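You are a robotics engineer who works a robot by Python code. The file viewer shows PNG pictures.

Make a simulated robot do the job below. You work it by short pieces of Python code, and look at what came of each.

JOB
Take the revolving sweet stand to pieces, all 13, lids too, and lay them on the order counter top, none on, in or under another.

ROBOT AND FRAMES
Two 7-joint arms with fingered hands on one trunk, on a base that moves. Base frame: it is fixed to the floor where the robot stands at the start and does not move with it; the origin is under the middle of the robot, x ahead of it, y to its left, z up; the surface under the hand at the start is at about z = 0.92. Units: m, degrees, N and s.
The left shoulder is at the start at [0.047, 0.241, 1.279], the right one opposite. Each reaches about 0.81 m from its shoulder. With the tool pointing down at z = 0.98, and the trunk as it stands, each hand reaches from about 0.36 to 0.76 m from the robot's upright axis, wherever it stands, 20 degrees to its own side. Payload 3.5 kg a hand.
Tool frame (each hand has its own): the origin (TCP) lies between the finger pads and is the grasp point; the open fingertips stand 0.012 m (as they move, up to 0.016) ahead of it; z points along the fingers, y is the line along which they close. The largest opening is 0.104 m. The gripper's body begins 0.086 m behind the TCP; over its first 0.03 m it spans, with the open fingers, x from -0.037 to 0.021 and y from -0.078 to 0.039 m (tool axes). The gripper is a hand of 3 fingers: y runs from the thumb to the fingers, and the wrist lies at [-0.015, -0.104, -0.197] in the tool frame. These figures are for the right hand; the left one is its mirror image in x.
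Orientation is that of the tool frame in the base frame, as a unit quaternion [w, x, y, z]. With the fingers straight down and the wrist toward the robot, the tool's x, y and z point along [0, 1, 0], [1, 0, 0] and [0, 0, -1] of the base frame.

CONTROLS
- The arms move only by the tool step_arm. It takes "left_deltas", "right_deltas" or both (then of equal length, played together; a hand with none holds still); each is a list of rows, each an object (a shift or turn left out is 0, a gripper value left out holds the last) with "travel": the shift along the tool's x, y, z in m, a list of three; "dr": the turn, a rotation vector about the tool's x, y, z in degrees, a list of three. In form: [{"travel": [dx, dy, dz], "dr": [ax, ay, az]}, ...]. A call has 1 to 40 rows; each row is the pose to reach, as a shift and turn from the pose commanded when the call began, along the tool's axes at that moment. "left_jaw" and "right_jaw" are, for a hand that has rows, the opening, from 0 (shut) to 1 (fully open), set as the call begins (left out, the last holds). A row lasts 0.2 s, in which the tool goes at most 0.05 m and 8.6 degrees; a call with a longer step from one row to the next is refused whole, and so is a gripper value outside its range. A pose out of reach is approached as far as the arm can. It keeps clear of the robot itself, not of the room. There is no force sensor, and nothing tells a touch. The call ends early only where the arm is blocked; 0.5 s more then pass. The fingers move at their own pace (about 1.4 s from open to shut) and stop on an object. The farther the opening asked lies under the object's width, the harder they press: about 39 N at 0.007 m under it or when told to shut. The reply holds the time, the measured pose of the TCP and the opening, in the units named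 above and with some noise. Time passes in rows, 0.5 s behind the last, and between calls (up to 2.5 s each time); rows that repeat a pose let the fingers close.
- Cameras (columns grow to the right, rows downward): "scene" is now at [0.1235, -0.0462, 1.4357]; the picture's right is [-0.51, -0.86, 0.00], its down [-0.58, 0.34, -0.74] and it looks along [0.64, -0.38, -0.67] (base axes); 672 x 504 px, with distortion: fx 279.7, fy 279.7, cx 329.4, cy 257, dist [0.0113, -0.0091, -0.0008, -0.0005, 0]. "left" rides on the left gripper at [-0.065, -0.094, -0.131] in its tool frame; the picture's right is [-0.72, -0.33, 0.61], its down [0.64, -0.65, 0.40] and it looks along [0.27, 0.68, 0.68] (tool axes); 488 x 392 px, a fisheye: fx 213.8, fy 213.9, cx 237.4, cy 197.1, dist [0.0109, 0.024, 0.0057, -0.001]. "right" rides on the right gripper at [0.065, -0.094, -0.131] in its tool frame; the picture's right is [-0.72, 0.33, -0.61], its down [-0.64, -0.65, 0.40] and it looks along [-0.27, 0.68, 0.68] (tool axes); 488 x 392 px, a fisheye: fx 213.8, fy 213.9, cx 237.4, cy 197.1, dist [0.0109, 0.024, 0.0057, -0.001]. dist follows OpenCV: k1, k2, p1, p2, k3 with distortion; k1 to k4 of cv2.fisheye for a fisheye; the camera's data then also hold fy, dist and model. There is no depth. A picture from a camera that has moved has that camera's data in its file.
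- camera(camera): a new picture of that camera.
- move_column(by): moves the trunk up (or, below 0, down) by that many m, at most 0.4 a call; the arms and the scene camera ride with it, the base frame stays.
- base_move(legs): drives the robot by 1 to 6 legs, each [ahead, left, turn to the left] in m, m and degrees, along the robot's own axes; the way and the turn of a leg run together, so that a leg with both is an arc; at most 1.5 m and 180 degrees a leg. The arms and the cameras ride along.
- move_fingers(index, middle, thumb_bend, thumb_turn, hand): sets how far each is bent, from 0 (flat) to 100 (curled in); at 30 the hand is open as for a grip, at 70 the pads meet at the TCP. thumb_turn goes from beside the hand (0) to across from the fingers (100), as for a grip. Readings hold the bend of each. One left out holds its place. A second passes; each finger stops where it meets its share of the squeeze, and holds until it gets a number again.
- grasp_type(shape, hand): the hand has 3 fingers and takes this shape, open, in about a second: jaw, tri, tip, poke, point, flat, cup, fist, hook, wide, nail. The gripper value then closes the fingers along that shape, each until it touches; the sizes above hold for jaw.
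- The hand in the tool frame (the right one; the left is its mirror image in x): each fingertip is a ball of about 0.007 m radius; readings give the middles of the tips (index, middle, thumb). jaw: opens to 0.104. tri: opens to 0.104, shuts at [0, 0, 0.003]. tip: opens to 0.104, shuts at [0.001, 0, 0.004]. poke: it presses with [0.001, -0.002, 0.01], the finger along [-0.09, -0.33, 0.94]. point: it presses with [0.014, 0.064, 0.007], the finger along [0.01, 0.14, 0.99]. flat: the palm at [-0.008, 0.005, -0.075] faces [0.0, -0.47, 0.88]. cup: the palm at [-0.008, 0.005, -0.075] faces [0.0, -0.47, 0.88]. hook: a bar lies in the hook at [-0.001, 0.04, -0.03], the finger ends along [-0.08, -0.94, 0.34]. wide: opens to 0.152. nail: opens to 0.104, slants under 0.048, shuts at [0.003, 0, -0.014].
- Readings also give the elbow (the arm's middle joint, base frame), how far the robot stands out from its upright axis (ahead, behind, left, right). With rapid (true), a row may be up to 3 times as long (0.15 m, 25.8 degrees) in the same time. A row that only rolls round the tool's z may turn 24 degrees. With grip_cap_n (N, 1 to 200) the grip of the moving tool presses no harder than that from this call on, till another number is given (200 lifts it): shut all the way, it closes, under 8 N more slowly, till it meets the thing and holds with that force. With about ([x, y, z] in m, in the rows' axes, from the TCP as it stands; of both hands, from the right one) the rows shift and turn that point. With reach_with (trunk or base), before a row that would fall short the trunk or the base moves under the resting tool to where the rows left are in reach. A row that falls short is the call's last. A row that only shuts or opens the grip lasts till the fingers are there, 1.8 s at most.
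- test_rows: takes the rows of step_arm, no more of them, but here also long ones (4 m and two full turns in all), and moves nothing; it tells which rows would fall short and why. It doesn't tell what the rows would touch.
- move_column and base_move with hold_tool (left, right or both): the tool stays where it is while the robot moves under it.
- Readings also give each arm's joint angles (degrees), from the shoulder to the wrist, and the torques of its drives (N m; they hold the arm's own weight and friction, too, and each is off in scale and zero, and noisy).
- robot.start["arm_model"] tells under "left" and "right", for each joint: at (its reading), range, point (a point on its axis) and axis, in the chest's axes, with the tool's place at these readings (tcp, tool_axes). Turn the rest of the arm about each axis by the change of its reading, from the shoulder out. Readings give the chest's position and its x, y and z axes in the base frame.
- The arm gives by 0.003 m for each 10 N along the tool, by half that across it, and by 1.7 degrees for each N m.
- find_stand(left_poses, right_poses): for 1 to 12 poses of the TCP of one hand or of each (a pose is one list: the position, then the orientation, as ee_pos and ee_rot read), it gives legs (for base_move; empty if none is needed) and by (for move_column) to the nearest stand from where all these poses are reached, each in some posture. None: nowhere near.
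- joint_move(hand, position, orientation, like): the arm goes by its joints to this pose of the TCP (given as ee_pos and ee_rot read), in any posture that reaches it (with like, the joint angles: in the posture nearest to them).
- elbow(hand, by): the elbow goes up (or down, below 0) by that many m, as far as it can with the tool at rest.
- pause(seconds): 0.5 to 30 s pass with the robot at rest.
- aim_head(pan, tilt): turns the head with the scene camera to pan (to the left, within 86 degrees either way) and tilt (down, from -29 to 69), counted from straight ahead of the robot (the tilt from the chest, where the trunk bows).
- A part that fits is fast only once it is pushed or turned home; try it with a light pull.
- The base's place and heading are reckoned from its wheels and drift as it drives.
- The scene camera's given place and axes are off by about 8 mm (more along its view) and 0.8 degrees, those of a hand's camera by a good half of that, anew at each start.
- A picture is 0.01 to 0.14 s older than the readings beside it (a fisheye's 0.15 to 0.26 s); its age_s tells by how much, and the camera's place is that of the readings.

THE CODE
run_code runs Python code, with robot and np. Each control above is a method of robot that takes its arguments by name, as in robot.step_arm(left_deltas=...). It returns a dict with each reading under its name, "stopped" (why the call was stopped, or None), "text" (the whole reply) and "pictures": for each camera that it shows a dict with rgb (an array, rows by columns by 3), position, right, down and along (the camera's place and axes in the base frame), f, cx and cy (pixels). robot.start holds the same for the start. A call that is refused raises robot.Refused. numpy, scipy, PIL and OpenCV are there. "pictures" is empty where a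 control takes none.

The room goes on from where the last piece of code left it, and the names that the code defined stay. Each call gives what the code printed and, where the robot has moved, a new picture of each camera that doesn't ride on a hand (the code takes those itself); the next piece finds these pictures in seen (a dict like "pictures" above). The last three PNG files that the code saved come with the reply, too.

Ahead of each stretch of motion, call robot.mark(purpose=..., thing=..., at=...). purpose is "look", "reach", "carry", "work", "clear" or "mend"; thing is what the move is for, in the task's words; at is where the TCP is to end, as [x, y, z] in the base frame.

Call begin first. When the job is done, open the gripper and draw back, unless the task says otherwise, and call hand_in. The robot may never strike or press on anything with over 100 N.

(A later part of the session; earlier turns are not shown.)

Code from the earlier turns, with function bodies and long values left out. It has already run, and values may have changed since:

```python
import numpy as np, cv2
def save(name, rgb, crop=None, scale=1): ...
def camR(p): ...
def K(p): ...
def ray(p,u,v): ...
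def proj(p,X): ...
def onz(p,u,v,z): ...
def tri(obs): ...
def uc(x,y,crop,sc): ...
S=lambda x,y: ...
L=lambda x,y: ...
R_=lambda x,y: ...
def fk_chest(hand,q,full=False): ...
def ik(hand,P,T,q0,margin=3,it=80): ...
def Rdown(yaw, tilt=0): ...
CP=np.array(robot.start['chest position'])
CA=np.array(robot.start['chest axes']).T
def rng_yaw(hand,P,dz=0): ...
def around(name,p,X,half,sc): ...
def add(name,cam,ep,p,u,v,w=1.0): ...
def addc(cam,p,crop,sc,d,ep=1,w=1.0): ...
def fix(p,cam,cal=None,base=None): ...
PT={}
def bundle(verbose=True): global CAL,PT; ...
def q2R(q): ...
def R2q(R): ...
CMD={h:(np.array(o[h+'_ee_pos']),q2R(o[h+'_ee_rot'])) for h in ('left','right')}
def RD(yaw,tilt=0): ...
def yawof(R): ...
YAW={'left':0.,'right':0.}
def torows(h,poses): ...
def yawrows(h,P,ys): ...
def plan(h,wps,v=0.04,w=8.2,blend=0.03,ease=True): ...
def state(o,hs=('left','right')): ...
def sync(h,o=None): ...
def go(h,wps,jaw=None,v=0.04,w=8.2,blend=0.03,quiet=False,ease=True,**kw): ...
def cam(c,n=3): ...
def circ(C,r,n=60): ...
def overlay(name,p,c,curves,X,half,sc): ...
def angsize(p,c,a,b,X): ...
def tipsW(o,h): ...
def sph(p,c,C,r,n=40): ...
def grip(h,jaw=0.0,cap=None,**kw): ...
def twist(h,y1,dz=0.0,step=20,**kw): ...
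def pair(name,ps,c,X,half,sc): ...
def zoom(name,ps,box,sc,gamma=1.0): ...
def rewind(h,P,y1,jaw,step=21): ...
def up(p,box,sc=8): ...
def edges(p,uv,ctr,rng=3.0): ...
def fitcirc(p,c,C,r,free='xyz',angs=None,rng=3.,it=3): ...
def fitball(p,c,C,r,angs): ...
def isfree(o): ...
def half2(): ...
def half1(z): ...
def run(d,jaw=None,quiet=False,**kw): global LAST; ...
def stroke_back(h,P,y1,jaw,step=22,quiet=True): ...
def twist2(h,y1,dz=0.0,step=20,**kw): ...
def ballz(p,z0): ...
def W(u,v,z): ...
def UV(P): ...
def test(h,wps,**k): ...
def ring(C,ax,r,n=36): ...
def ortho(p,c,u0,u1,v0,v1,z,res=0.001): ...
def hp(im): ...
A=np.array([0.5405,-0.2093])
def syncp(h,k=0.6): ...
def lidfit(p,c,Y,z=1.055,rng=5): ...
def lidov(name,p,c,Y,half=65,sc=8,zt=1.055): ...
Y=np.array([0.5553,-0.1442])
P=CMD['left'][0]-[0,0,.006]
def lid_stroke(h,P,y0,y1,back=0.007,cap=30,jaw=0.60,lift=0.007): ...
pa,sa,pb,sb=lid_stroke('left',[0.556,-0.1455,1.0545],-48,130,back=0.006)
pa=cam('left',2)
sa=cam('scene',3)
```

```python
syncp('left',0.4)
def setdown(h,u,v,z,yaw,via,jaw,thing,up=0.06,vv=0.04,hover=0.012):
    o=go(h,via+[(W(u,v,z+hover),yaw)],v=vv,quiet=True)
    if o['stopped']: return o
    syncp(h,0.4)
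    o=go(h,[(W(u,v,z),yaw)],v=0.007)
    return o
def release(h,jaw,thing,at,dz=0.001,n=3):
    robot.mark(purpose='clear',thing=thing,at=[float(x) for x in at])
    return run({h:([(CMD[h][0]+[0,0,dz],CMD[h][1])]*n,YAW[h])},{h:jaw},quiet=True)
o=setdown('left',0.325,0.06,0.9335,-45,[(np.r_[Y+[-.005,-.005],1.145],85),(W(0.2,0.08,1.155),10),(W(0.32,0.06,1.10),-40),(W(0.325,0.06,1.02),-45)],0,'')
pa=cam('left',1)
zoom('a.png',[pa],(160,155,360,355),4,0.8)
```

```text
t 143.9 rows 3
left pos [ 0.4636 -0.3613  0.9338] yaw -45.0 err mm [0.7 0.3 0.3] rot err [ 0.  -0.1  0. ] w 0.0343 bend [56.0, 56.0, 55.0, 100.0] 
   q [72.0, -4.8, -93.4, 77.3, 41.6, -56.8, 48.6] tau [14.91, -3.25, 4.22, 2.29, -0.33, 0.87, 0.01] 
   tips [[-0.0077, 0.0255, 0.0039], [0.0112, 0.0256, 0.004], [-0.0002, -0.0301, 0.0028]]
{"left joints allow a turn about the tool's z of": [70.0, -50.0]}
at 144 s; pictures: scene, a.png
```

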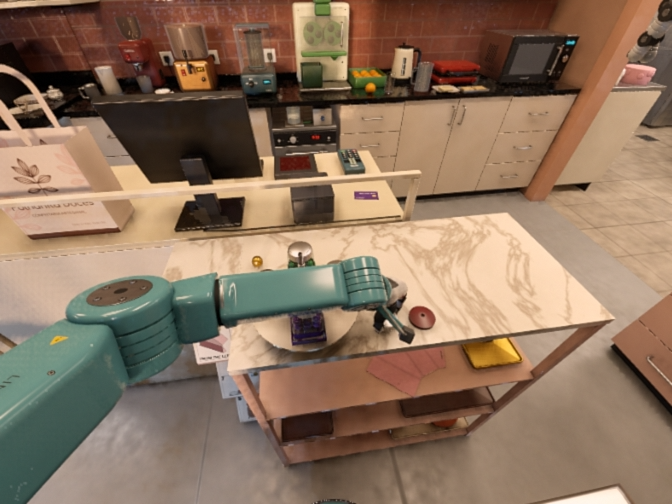

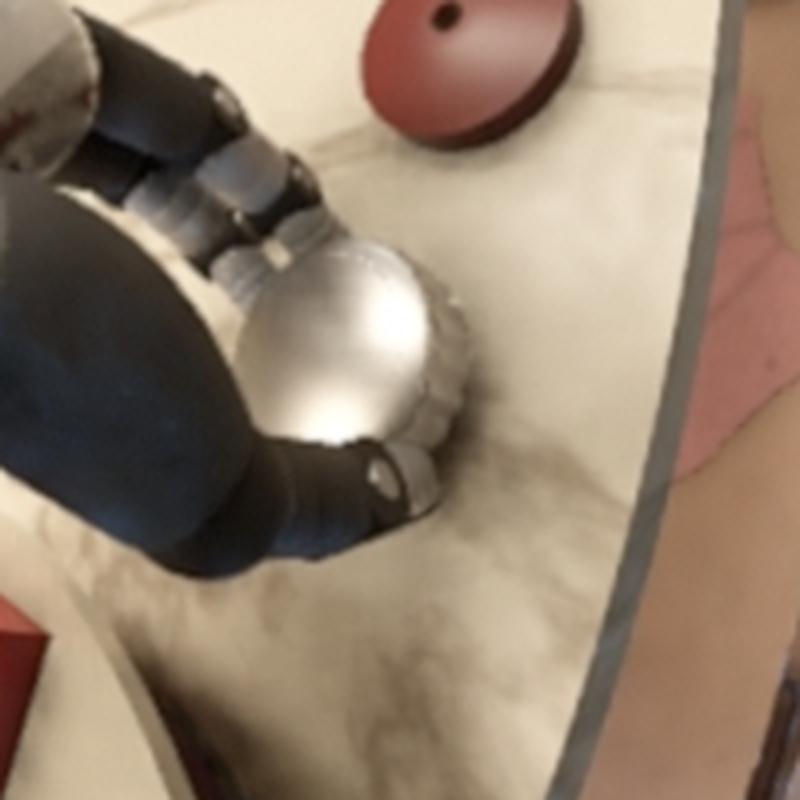

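```python
PARK=W(-0.13,-0.02,1.13)
release('left',0.60,'lid of the yellow jar',PARK)
o=go('left',[(W(0.325,0.055,1.03),-45),(W(0.27,0.0,1.14),-42),(W(0.05,-0.03,1.15),-32),(PARK,-25)],v=0.047)
sa=cam('scene',3)
Rl=np.array([0.5262,-0.2740])
print(ik('right',CA.T@(np.array([0.486,-0.075,1.17])-CP),CA.T@Rdown(-60),[70,35,-70,105,65,-65,10]))
robot.mark(purpose='reach',thing='lid of the red jar',at=[float(Rl[0]),float(Rl[1]),1.051])
Pj=np.r_[Rl+[-0.005,-0.02],1.19]
o=robot.joint_move(hand='right',position=[float(x) for x in Pj],orientation=R2q(RD(-50)),like=[70,35,-70,100,65,-70,100]);LAST=o
print(o['text'])
CMD['right']=(Pj,RD(-50));YAW['right']=-50
r2=cam('right',2);s2=cam('scene',3)
c2=around('a.png',fix(r2,'right'),np.r_[A,1.04],110,4)
```

```text
t 147.9 rows 15
left pos [ 0.4449 -0.0403  1.1471] yaw -30.6 err mm [ -38.4 -140.2   17.1] rot err [-0.1 -0.1 -5.6] w 0.0621 bend [46.0, 46.0, 46.0, 99.0] 
   q [86.0, 55.8, -65.3, 144.0, 71.1, -83.4, 56.0] tau [11.08, 0.07, 3.45, -1.5, -0.3, 0.54, 0.0] 
   tips [[-0.0051, 0.0378, 0.0037], [0.0103, 0.0378, 0.0037], [-0.0002, -0.0386, 0.0029]]
{'left hand out of reach, approached as far as the arm can': 'row 12 (row 12: joint 4 at its end (1 is at the shoulder); short by 0.034 m and 1.0 degrees)', "left joints allow a turn about the tool's z of": [230.0, 0.0]}
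(array([ 114.57851975,    8.55380101,  -98.81743858,   88.05887214,
         84.06094123, -112.        ,  132.9911253 ]), True)
time: 152.0
left_ee_pos: [0.4459, -0.0389, 1.1474]
left_ee_rot: [0.0, 0.918, 0.398, -0.001]
left_width: 0.0621
left_shape: jaw
left_bend: [46.0, 46.0, 46.0, 99.0]
left_fingertips: [[-0.0051, 0.0378, 0.0037], [0.0103, 0.0378, 0.0037], [-0.0002, -0.0386, 0.0029]]
left_joint angles: [87.8, 56.2, -66.9, 143.9, 71.7, -82.6, 56.3]
left_joint torques: [10.13, 0.05, 3.87, -1.27, -0.33, 0.65, 0.05]
left_elbow: [0.4023, 0.3131, 1.2756]
right_ee_pos: [0.5218, -0.2957, 1.1913]
right_ee_rot: [0.0, 0.971, 0.239, 0.0]
right_width: 0.1038
right_shape: jaw
right_bend: [30.0, 30.0, 30.0, 97.0]
right_fingertips: [[0.0067, 0.0579, 0.0038], [-0.0112, 0.0589, 0.0036], [0.0003, -0.0586, 0.0016]]
right_joint angles: [120.8, 14.2, -102.6, 95.9, 85.4, -104.5, 125.1]
right_joint torques: [12.6, 1.77, 4.51, -2.49, -0.48, -0.19, 0.06]
right_elbow: [0.3175, -0.4499, 1.4122]
trunk travel left (down, up): [-0.381, 0.373]
robot x, y, heading: [0.0676, -0.0997, -12.3]
stands out: [0.536, 0.24, 0.545, 0.347]
chest position: [0.0949, -0.1057, 1.2865]
chest axes: [[0.9734, -0.2171, -0.0728], [0.2177, 0.976, -0.0001], [0.0711, -0.0158, 0.9973]]
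head pan, tilt: [-8.0, 45.0]
a.png crop (0, 174) scale 4
at 152 s; pictures: scene, a.png
```

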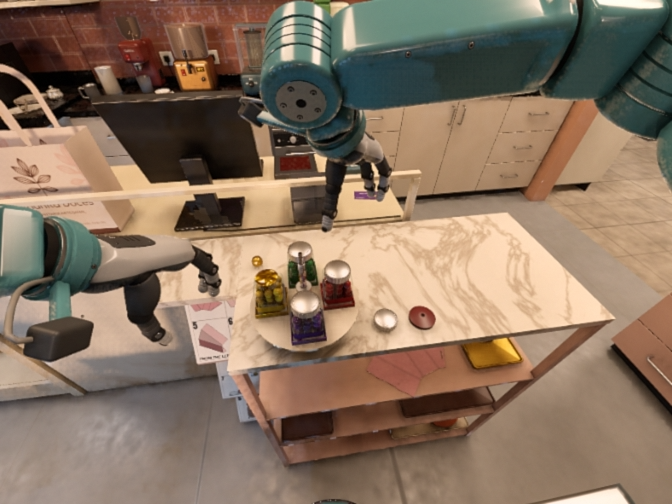

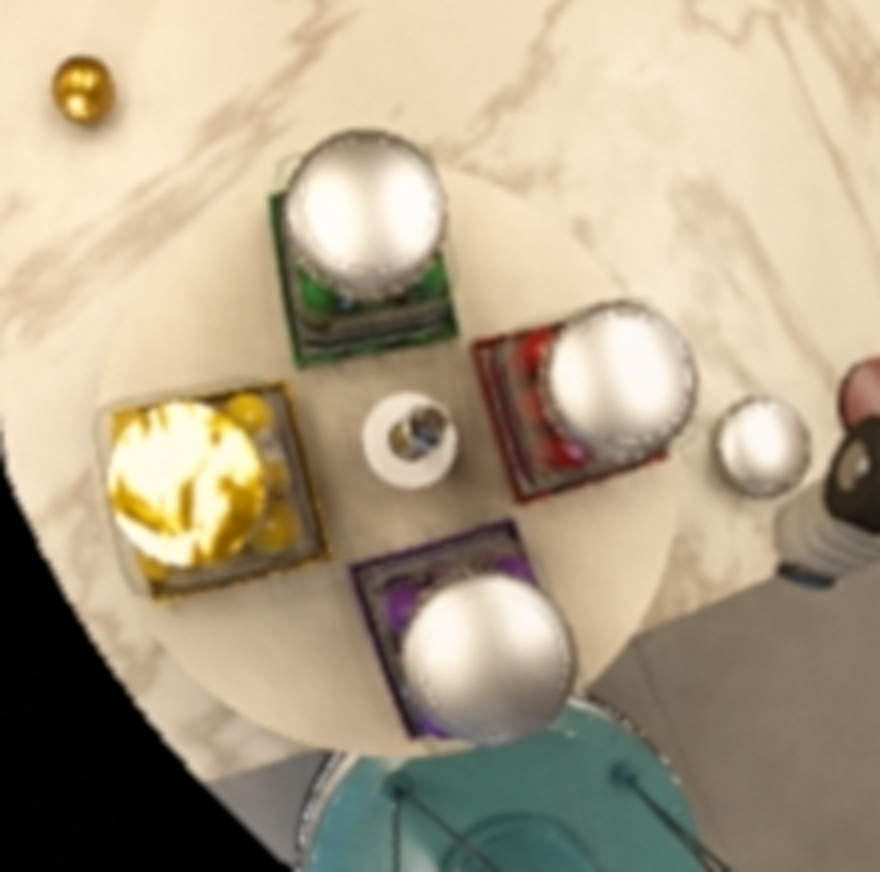

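```python
sync('left')
def test(h,wps,show=True):
    ps,y=plan(h,wps,v=0.08,w=15,blend=0,ease=False);t=robot.test_rows(**{h+'_deltas':torows(h,ps)});s=t['text'].split('\n')[0]
    import re
    m=re.search(r'row (\d+)',s)
    if m: P,R=ps[int(m.group(1))-1];s+=' @ %s yaw %.0f'%(UV(P),yawof(R))
    if show: print(len(ps),s[:170],s[-30:] if m else '')
    return m is None
PARK=W(-0.14,0.07,1.14)
test('left',[(PARK,-30)])
test('right',[(np.r_[Rl,1.13],-100),(np.r_[Rl,1.05],-135),(np.r_[Rl,1.05],50)])
l2b=cam('left',2);around('l.png',fix(l2b,'left'),np.r_[A,1.0],110,4)
around('r.png',fix(s2,'scene'),np.r_[A,1.02],75,7)
```

```text
3 every row is in reach 
19 every row is in reach 
l.png crop (169, 54) scale 4
r.png crop (228, 210) scale 7
at 152 s; pictures: scene, l.png, r.png
```

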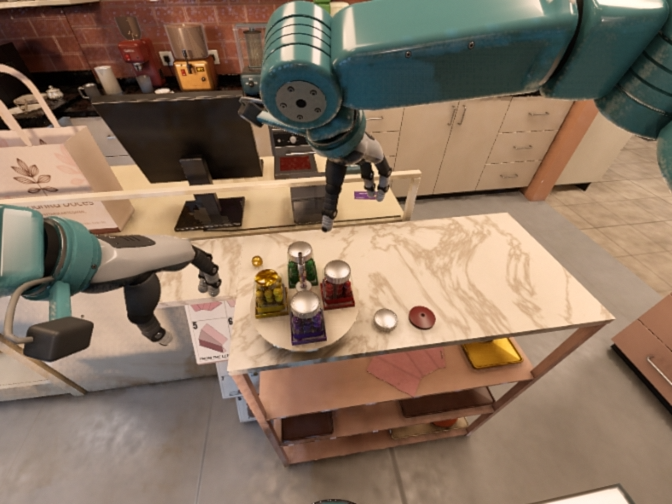

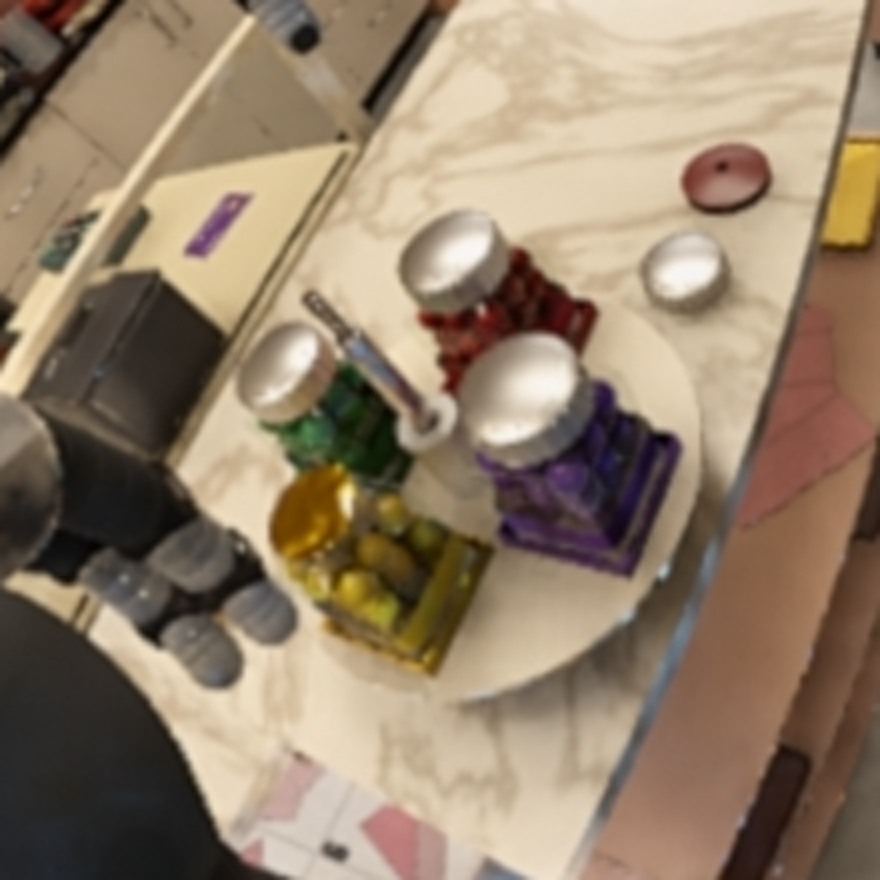

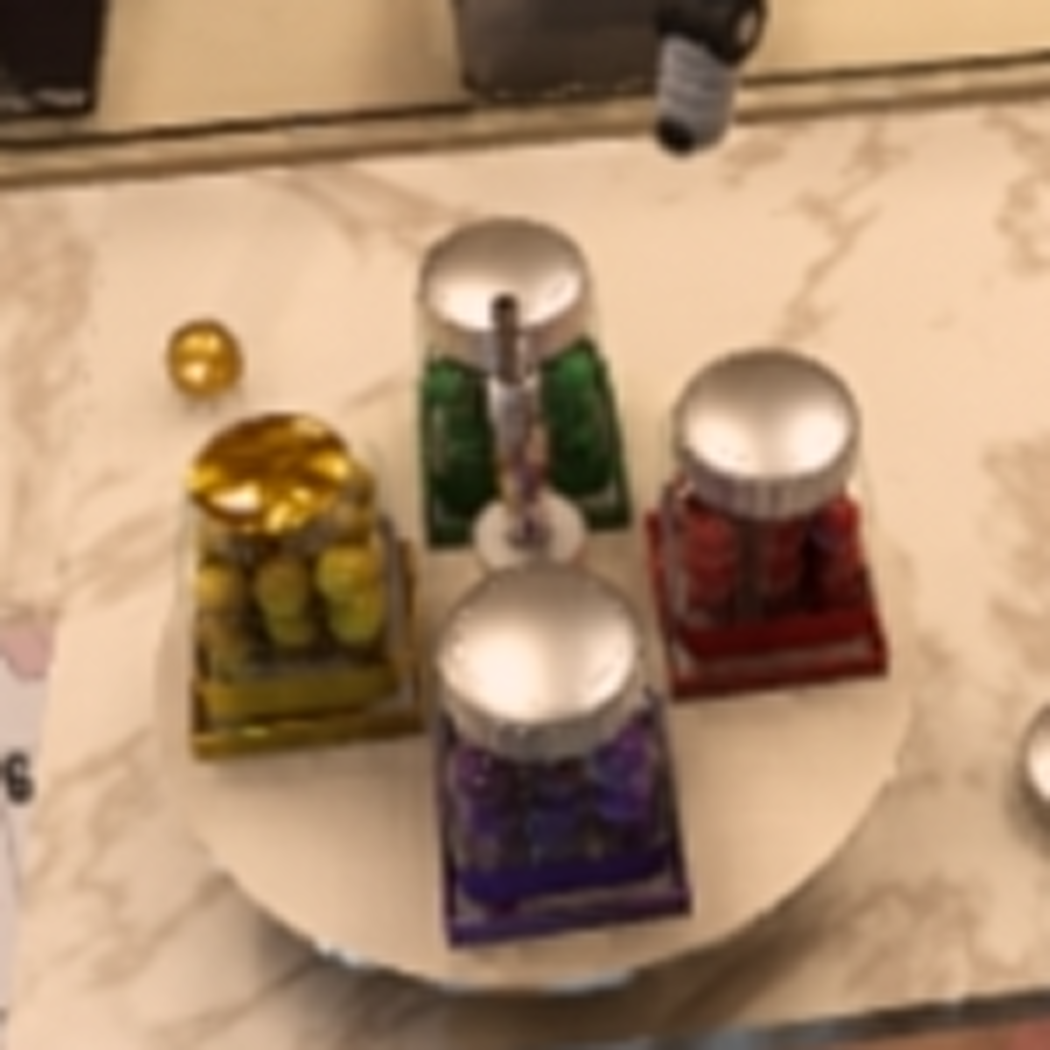

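```python
addc('right',r2,c2,4,{'ball2':(84,91),'rlid2':(624,378),'plid2':(490,658),'glid2':(366,207),'hub2':(410,440),'g_fl2':(299,368),'g_fr2':(459,335),'r_bl2':(472,343),'r_fl2':(519,504),'p_bl2':(350,568),'p_br2':(516,518),'y_fr2':(331,557),'y_br2':(289,381),'ylidT':(763,446)})
addc('left',l2b,(169,54),4,{'rlid2':(445,254),'plid2':(521,386),'glid2':(281,365),'hub2':(427,423),'ylidT':(683,266),'p_fr2':(682,437),'p_fl2':(632,574),'y_fr2':(495,550),'y_fl2':(433,676),'r_fr2':(598,309),'ptop':(311,299)})
addc('scene',s2,(228,210),7,{'ball2':(204,358),'rlid2':(765,414),'plid2':(541,646),'glid2':(503,272),'hub2':(529,538),'p_fl2':(448,944),'p_fr2':(690,908),'r_fr2':(886,669),'y_fl2':(195,754),'ptop':(503,303),'r_bl2':(646,514)})
o=run({'right':plan('right',[(np.r_[Rl,1.14],-105),(np.r_[Rl,1.085],-128)]),'left':plan('left',[(PARK,-30)])},{'right':0.64})
r3=cam('right',2)
c3=around('a.png',fix(r3,'right'),np.r_[A,1.04],130,4)
```

```text
t 154.9 rows 11
right pos [ 0.526  -0.2749  1.0861] yaw -127.9 err mm [-0.2 -0.9  1.1] rot err [0.  0.  0.1] w 0.0676 bend [45.0, 44.0, 43.0, 99.0] 
   q [110.8, -11.9, -131.6, 47.0, 130.2, -108.9, 173.2] tau [14.69, 2.2, 1.75, -3.14, -0.19, -0.45, 0.15] 
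   tips [[0.0064, 0.0404, 0.0037], [-0.011, 0.0402, 0.004], [-0.0006, -0.0423, 0.0028]]
left pos [0.5734 0.0915 1.1404] yaw -30.2 err mm [0.1 1.3 0.4] rot err [-0.   0.1 -0.2] w 0.0621 bend [46.0, 46.0, 46.0, 99.0] 
   q [82.1, 75.0, -65.2, 118.2, 85.4, -67.1, 13.5] tau [9.72, 1.02, 4.54, -0.21, -0.1, 0.93, 0.0] 
   tips [[-0.0051, 0.0378, 0.0037], [0.0103, 0.0378, 0.0037], [-0.0002, -0.0386, 0.0029]]
{"left joints allow a turn about the tool's z of": [180.0, -170.0], "right joints allow a turn about the tool's z of": [0.0, -170.0]}
a.png crop (91, 191) scale 4
at 155 s; pictures: scene, a.png
```

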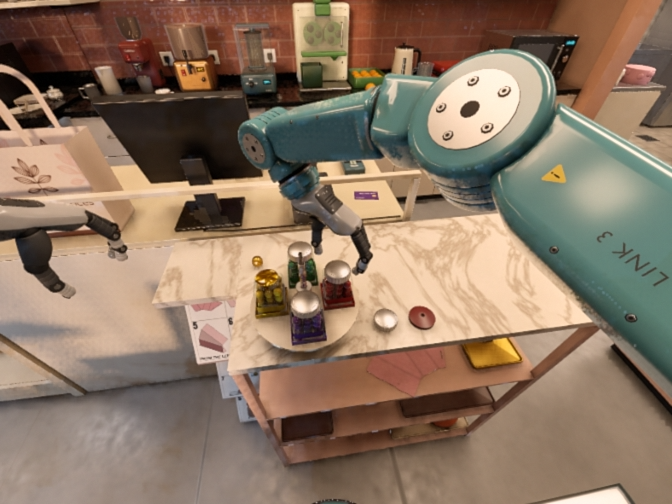

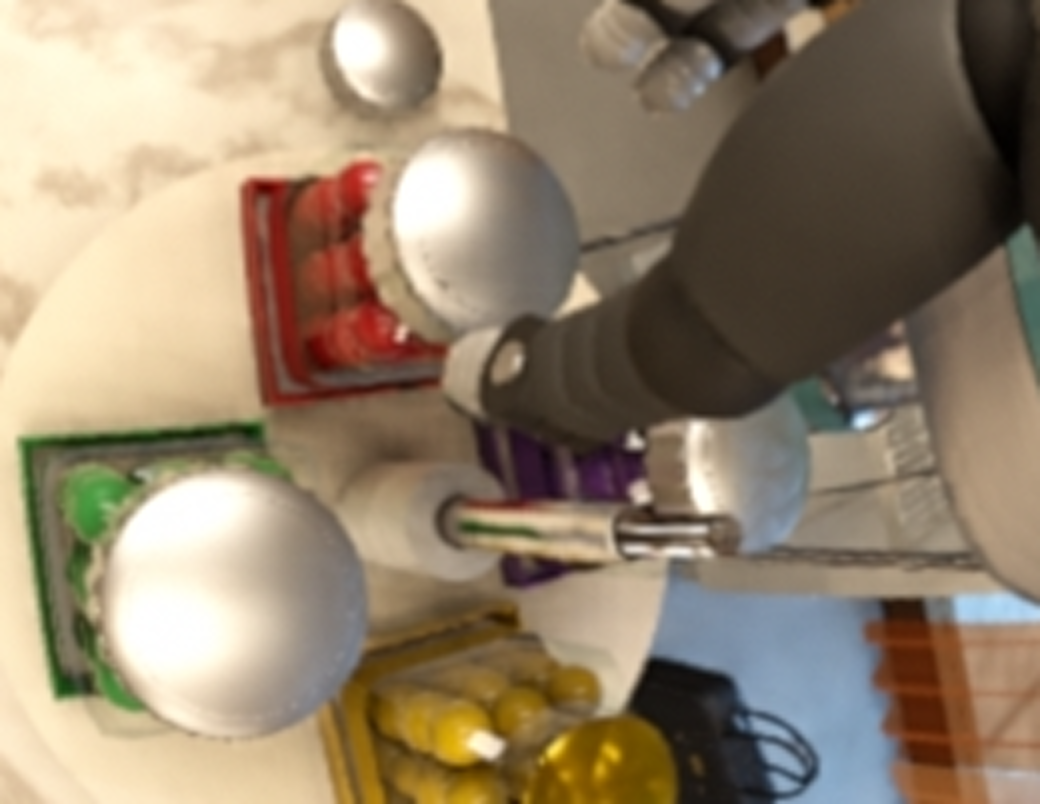

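```python
addc('right',r3,c3,4,{'rlid2':(484,233),'glid2':(231,603),'hub2':(463,521),'ptop':(727,535),'r_bl2':(264,407),'g_fr2':(263,421),'ylidT':(387,50),'plid2':(748,475)})
bundle()
lidov('a.png',r3,'right',PT['rlid2'],zt=PT['rlid2'][2]);print(lidfit(r3,'right',PT['rlid2']))
```

```text
scene [-0.0043  0.0029 -0.0084  1.0089 -0.2069  0.298 ]
left [-0.0022 -0.0048  0.0008 -0.008  -0.2239 -0.7488]
right [-0.0015  0.0024  0.0046  0.5199 -0.2456 -0.2305]
base [ 0.0007  0.0024 -0.3081] rms 0.5342510067635453
FR [ 0.2976 -0.8516  0.9013] [0.0026 0.0088 0.0091]
ball [ 0.5398 -0.2081  1.1103] [0.0006 0.0005 0.0033]
ball2 [ 0.729  -0.1356  0.9398] [0.0033 0.0011 0.0064]
canopy [ 0.5404 -0.2082  1.0883] [0.0007 0.0005 0.0033]
corner [ 0.4733 -0.0318  0.9218] [0.0009 0.001  0.0038]
g_bl [ 0.6452 -0.2018  0.9745] [0.0019 0.0021 0.0076]
g_br [ 0.6288 -0.2603  0.9824] [0.0029 0.0015 0.0064]
g_fl [ 0.5812 -0.1867  0.9732] [0.0009 0.001  0.0051]
g_fr [ 0.5671 -0.2475  0.9855] [0.0009 0.0012 0.0044]
g_fr2 [ 0.5698 -0.2464  0.9843] [0.0007 0.0006 0.004 ]
glid [ 0.6047 -0.2234  1.056 ] [0.0008 0.0008 0.0035]
glid2 [ 0.6084 -0.2228  1.0544] [0.0007 0.0006 0.0032]
hub [ 0.5397 -0.2082  1.019 ] [0.002  0.0011 0.0041]
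hub2 [ 0.5413 -0.2084  1.0183] [0.0008 0.0006 0.0032]
p_bl [ 0.5127 -0.169   0.9837] [0.0008 0.0008 0.0047]
p_br [ 0.4982 -0.2314  0.9806] [0.0015 0.0015 0.0056]
p_fl [ 0.4505 -0.1559  0.9781] [0.0008 0.0007 0.0036]
p_fl2 [ 0.4492 -0.1564  0.9815] [0.0019 0.0013 0.0048]
p_fr [ 0.438  -0.2168  0.9746] [0.0009 0.0007 0.0036]
p_fr2 [ 0.4357 -0.2171  0.9847] [0.0019 0.0017 0.0046]
plid [ 0.4756 -0.1937  1.0541] [0.0006 0.0006 0.0032]
plid2 [ 0.4768 -0.1945  1.0544] [0.0009 0.0008 0.0032]
ptop [ 0.541  -0.2081  1.1068] [0.0009 0.0007 0.0031]
r_bl2 [ 0.5667 -0.25    0.9808] [0.0008 0.0006 0.0037]
r_br [ 0.5483 -0.3112  0.9836] [0.0019 0.0011 0.0058]
r_fl [ 0.5023 -0.2356  0.9759] [0.0011 0.0009 0.0039]
r_fr [ 0.4878 -0.2973  0.9772] [0.001  0.0009 0.0037]
r_fr2 [ 0.4886 -0.2962  0.9799] [0.0023 0.0024 0.0047]
rlid [ 0.5252 -0.2733  1.0553] [0.001  0.0008 0.0036]
rlid2 [ 0.5292 -0.2743  1.0542] [0.0006 0.0005 0.0031]
y_fl [ 0.5309 -0.1056  0.9784] [0.0008 0.0007 0.0036]
y_fl2 [ 0.53   -0.1057  0.9791] [0.0037 0.001  0.0059]
y_fr [ 0.5167 -0.1656  0.9769] [0.0013 0.0009 0.0042]
y_fr2 [ 0.5185 -0.1669  0.975 ] [0.0009 0.001  0.0038]
ylid [ 0.5558 -0.1436  1.0542] [0.0006 0.0006 0.0034]
ylidT [ 0.4643 -0.3617  0.9348] [0.0011 0.0013 0.0037]
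a.png crop (143, 185) scale 8
(array([ 0.52763036, -0.27444247,  1.055     ,  0.0247    ]), np.float64(0.22163105328140698), np.int64(35))
at 155 s; pictures: a.png
```

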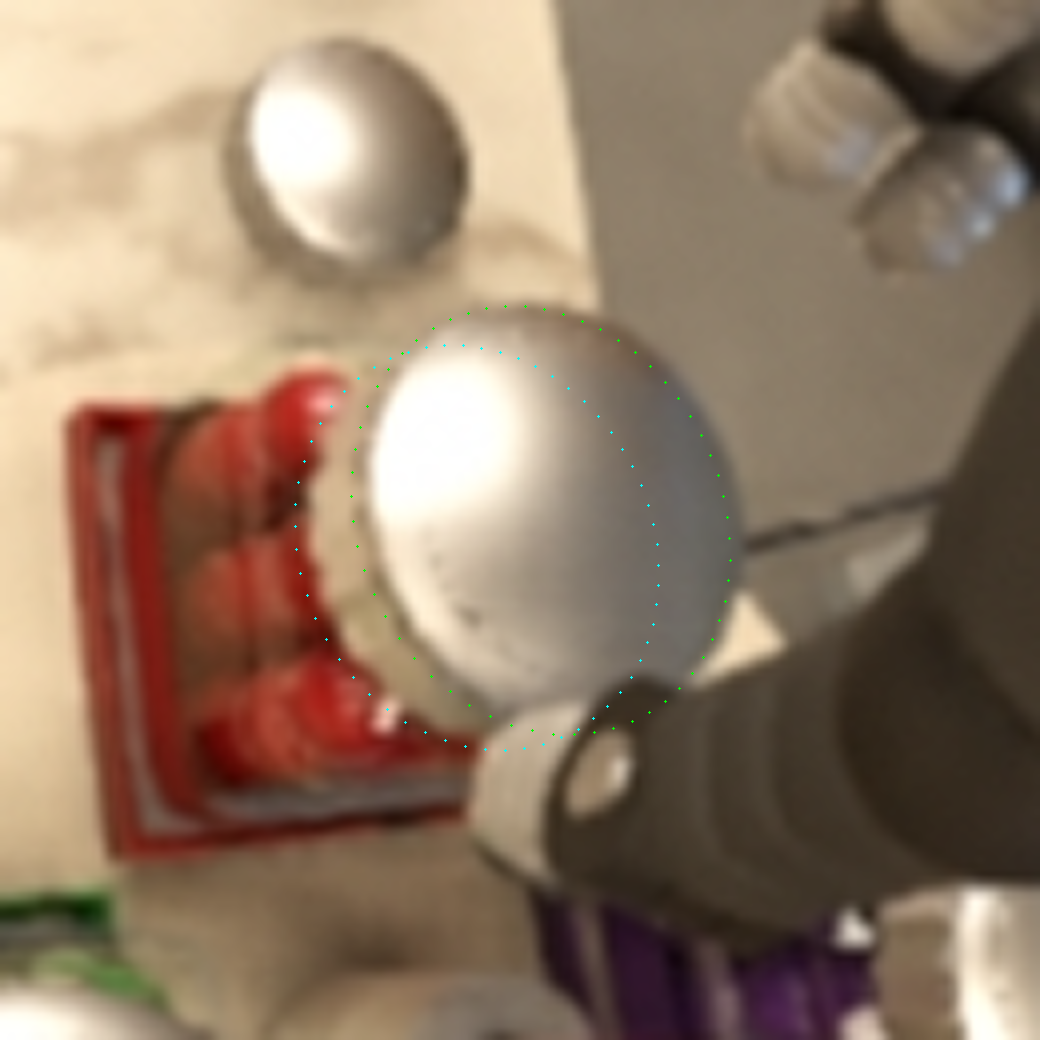

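```python
Rl=np.array([0.5280,-0.2743]);syncp('right',0.4)
o=go('right',[(np.r_[Rl,1.0515],-128)],v=0.015,jaw=0.60)
o=grip('right',0,30)
robot.mark(purpose='work',thing='lid of the red jar',at=[float(Rl[0]),float(Rl[1]),1.056])
o=twist2('right',50,0.0007,step=19)
p1=cam('right',1);s1_=cam('scene',1)
zoom('a.png',[p1],(138,175,298,335),5,0.8)
zoom('l.png',[s1_],(255,230,375,355),7,0.8)
```

```text
t 156.2 rows 4
right pos [ 0.5287 -0.274   1.0528] yaw -127.9 err mm [0.7 0.3 1.3] rot err [-0.1  0.   0.1] w 0.0628 bend [46.0, 46.0, 45.0, 99.0] 
   q [106.5, -13.7, -134.5, 44.1, 130.0, -106.1, 172.3] tau [15.37, 1.69, 2.05, -2.88, -0.12, -0.44, 0.18] 
   tips [[0.0066, 0.0383, 0.0045], [-0.0114, 0.0374, 0.0037], [0.0004, -0.0393, 0.0036]]
{"right joints allow a turn about the tool's z of": [0.0, -170.0]}
t 157.9 rows 1
right pos [ 0.5283 -0.2739  1.0526] yaw -127.8 err mm [0.3 0.4 1.1] rot err [-0.1  0.   0.2] w 0.0359 bend [55.0, 55.0, 55.0, 100.0] 
   q [106.4, -13.7, -134.5, 44.1, 130.0, -106.1, 172.3] tau [15.13, 2.04, 1.35, -3.13, -0.16, -0.11, 0.18] 
   tips [[0.0056, 0.0269, 0.0038], [-0.0104, 0.0257, 0.0033], [0.0002, -0.0289, 0.0032]]
{"right joints allow a turn about the tool's z of": [0.0, -170.0]}
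t 160.7 rows 11
right pos [ 0.5284 -0.2741  1.0535] yaw 50.2 err mm [0.4 0.2 1.3] rot err [ 0.3 -0.3  0.2] w 0.0337 bend [55.0, 57.0, 56.0, 100.0] 
   q [116.3, 31.4, -125.8, 106.4, 82.8, -27.9, 30.6] tau [11.7, -1.54, 3.64, 0.04, 0.25, 0.29, 0.18] 
   tips [[0.0073, 0.0261, 0.004], [-0.0118, 0.0242, 0.0046], [-0.0008, -0.0276, 0.003]]
{"right joints allow a turn about the tool's z of": [0.0, 0.0]}
at 161 s; pictures: scene, a.png, l.png
```

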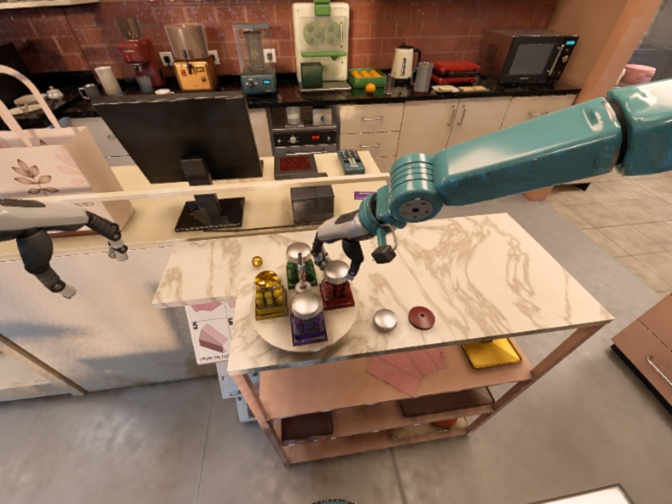

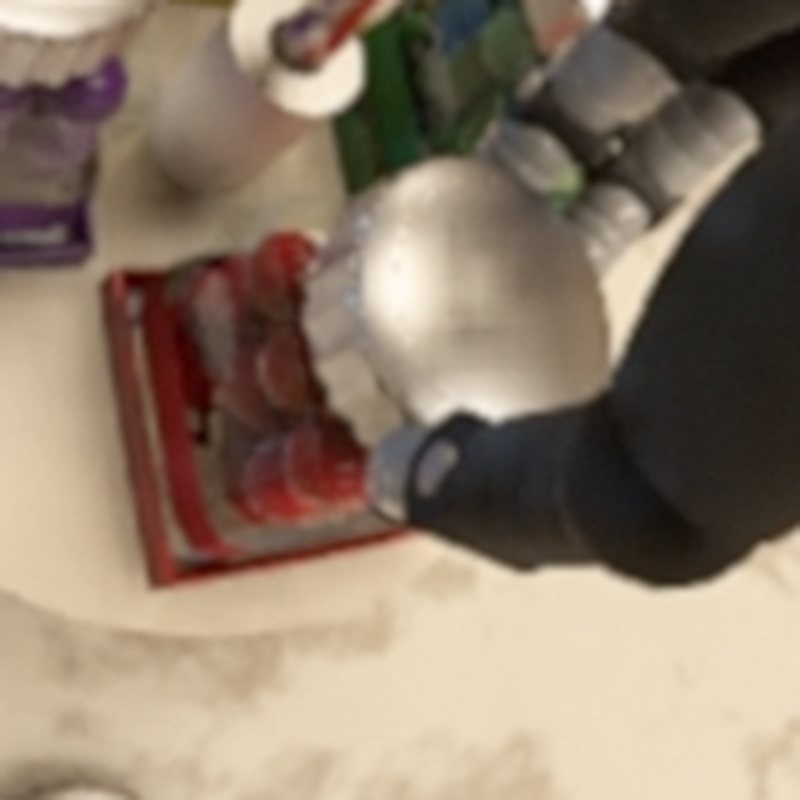

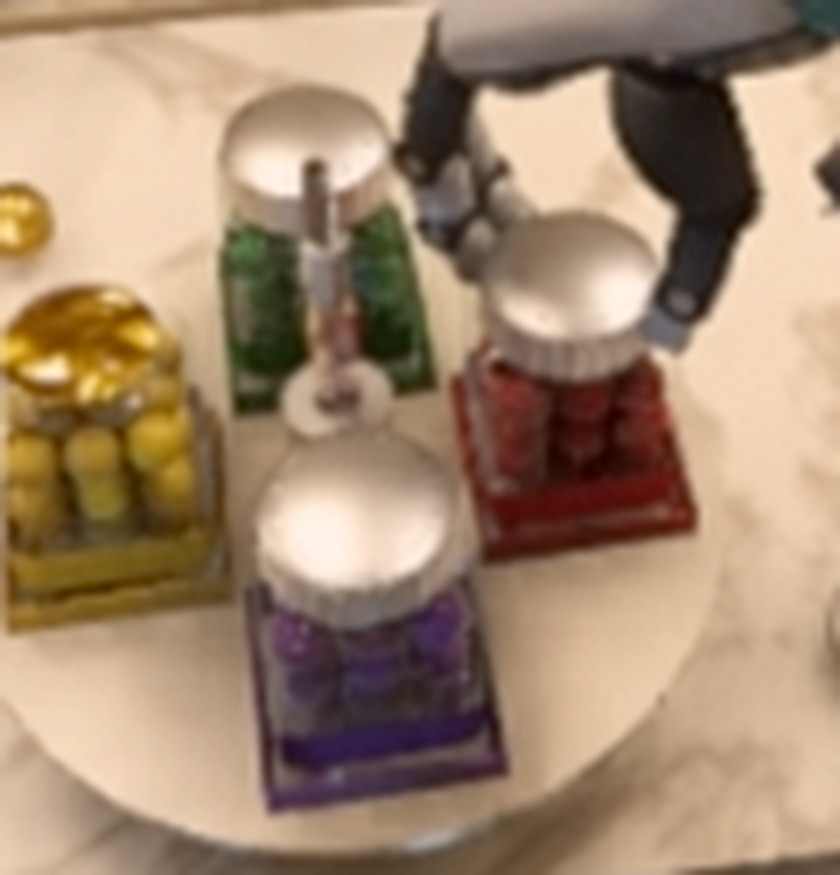

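```python
def cycle(h,P,y0,y1,jaw=0.58,cap=30,dz=0.0007):
    o=stroke_back(h,P,y0,jaw)
    if o['stopped'] or any('out of reach' in k for k in o): return None
    grip(h,0,cap,quiet=True);o=twist2(h,y1,dz,step=19)
    if o['stopped'] or any('out of reach' in k for k in o): return None
    return o
o=cycle('right',np.r_[Rl,1.052],-128,50)
if o: o=cycle('right',np.r_[Rl,1.0535],-128,5)
if o:
    pa=cam('right',2);sa=cam('scene',3)
    o=go('right',[(CMD['right'][0]+[0,0,.008],YAW['right'])],v=0.005)
    pb=cam('right',2);sb=cam('scene',3)
    zoom('a.png',[pa,pb],(138,175,298,335),5,0.8)
    zoom('l.png',[sa,sb],(290,230,380,325),8,0.8)
```

```text
t 169.0 rows 11
right pos [ 0.5281 -0.274   1.0527] yaw 50.0 err mm [0.1 0.3 0. ] rot err [-0.1 -0.2  0. ] w 0.0354 bend [55.0, 55.0, 55.0, 100.0] 
   q [117.3, 30.7, -126.9, 106.5, 82.7, -27.5, 31.6] tau [11.69, 0.02, 4.33, -2.21, -0.26, 0.38, 0.05] 
   tips [[0.0053, 0.0257, 0.0036], [-0.0118, 0.0254, 0.0042], [-0.0002, -0.0301, 0.0037]]
{"right joints allow a turn about the tool's z of": [0.0, 0.0]}
t 177.0 rows 9
right pos [ 0.5284 -0.2755  1.0552] yaw 5.1 err mm [ 0.4 -1.2  1. ] rot err [0.  0.  0.1] w 0.0335 bend [55.0, 56.0, 55.0, 100.0] 
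   q [114.3, 23.7, -120.5, 113.0, 57.7, -61.0, 97.1] tau [11.85, -0.82, 4.57, -0.57, -0.19, 0.31, 0.14] 
   tips [[0.0068, 0.0264, 0.0039], [-0.011, 0.0245, 0.0042], [0.0004, -0.0278, 0.0025]]
{"right joints allow a turn about the tool's z of": [140.0, -40.0]}
t 177.9 rows 3
right pos [ 0.5285 -0.2746  1.0612] yaw 5.0 err mm [ 0.5 -0.3 -1. ] rot err [ 0.  0. -0.] w 0.0339 bend [55.0, 56.0, 55.0, 100.0] 
   q [115.0, 23.9, -120.0, 113.2, 58.8, -61.6, 96.6] tau [14.45, 0.95, 5.96, -1.64, -0.62, 0.03, 0.14] 
   tips [[0.0057, 0.026, 0.0035], [-0.011, 0.0245, 0.0042], [0.0004, -0.0278, 0.0025]]
{"right joints allow a turn about the tool's z of": [140.0, -40.0]}
at 178 s; pictures: scene, a.png, l.png
```

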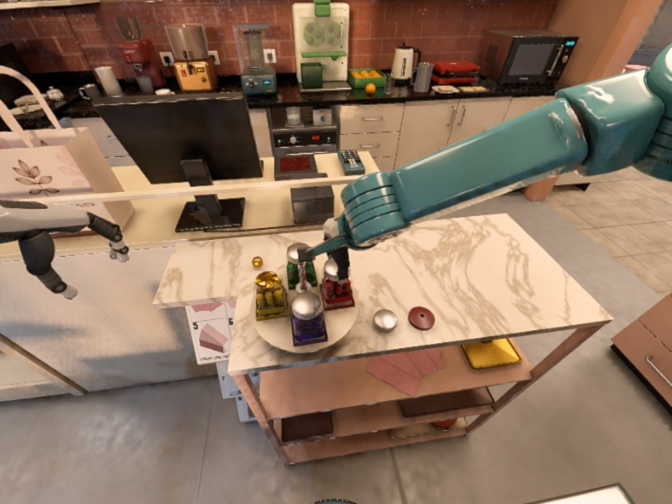

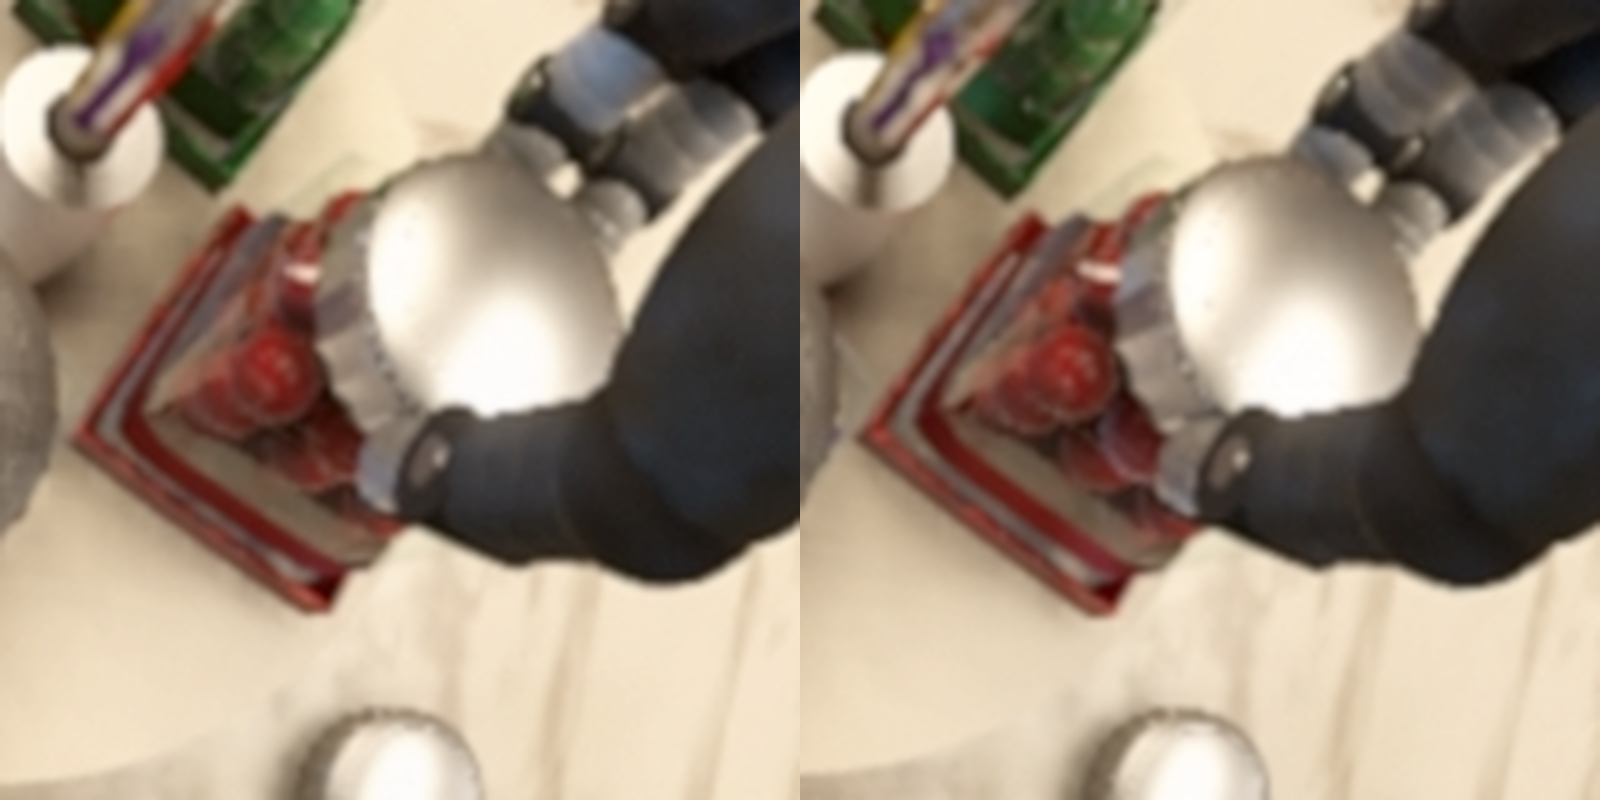

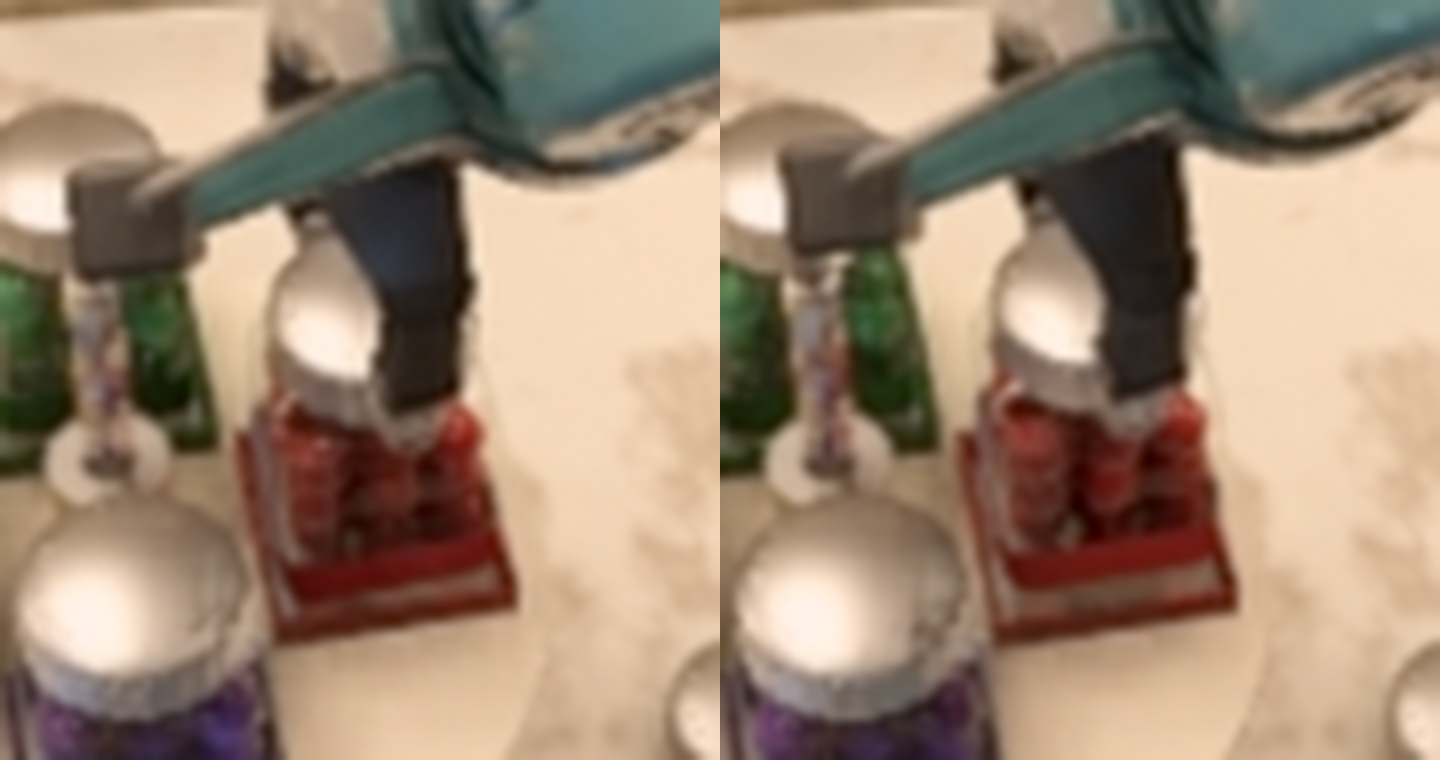

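```python
o=go('right',[(CMD['right'][0]-[0,0,.007],YAW['right']+5)],v=0.007,quiet=True)
o=twist('right',54,step=16)
pa=cam('right',2);sa=cam('scene',3)
o=go('right',[(CMD['right'][0]+[0,0,.007],YAW['right'])],v=0.005)
pb=cam('right',2);sb=cam('scene',3)
zoom('a.png',[pa,pb],(138,175,298,335),5,0.8)
zoom('l.png',[sa,sb],(290,230,380,325),8,0.8)
```

```text
t 179.9 rows 4
right pos [ 0.5294 -0.2744  1.0543] yaw 53.8 err mm [ 1.4 -0.1 -0.9] rot err [ 0.   0.  -0.2] w 0.0352 bend [55.0, 57.0, 55.0, 100.0] 
   q [113.8, 32.3, -123.4, 104.6, 88.4, -28.8, 20.4] tau [12.93, -0.12, 5.3, -1.36, 0.21, 0.55, 0.14] 
   tips [[0.0046, 0.0259, 0.004], [-0.0107, 0.0239, 0.0044], [0.0008, -0.0288, 0.0023]]
{"right joints allow a turn about the tool's z of": [0.0, 0.0]}
t 181.0 rows 3
right pos [ 0.5277 -0.2753  1.0616] yaw 53.8 err mm [-0.3 -1.  -0.6] rot err [ 0.   0.  -0.2] w 0.0347 bend [55.0, 57.0, 55.0, 100.0] 
   q [114.3, 32.5, -122.8, 104.7, 89.4, -29.7, 19.8] tau [14.67, 0.27, 6.09, -1.64, 0.04, 0.75, 0.11] 
   tips [[0.0068, 0.026, 0.004], [-0.0106, 0.0244, 0.0043], [0.0008, -0.0288, 0.0023]]
{"right joints allow a turn about the tool's z of": [0.0, 0.0]}
at 181 s; pictures: scene, a.png, l.png
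```

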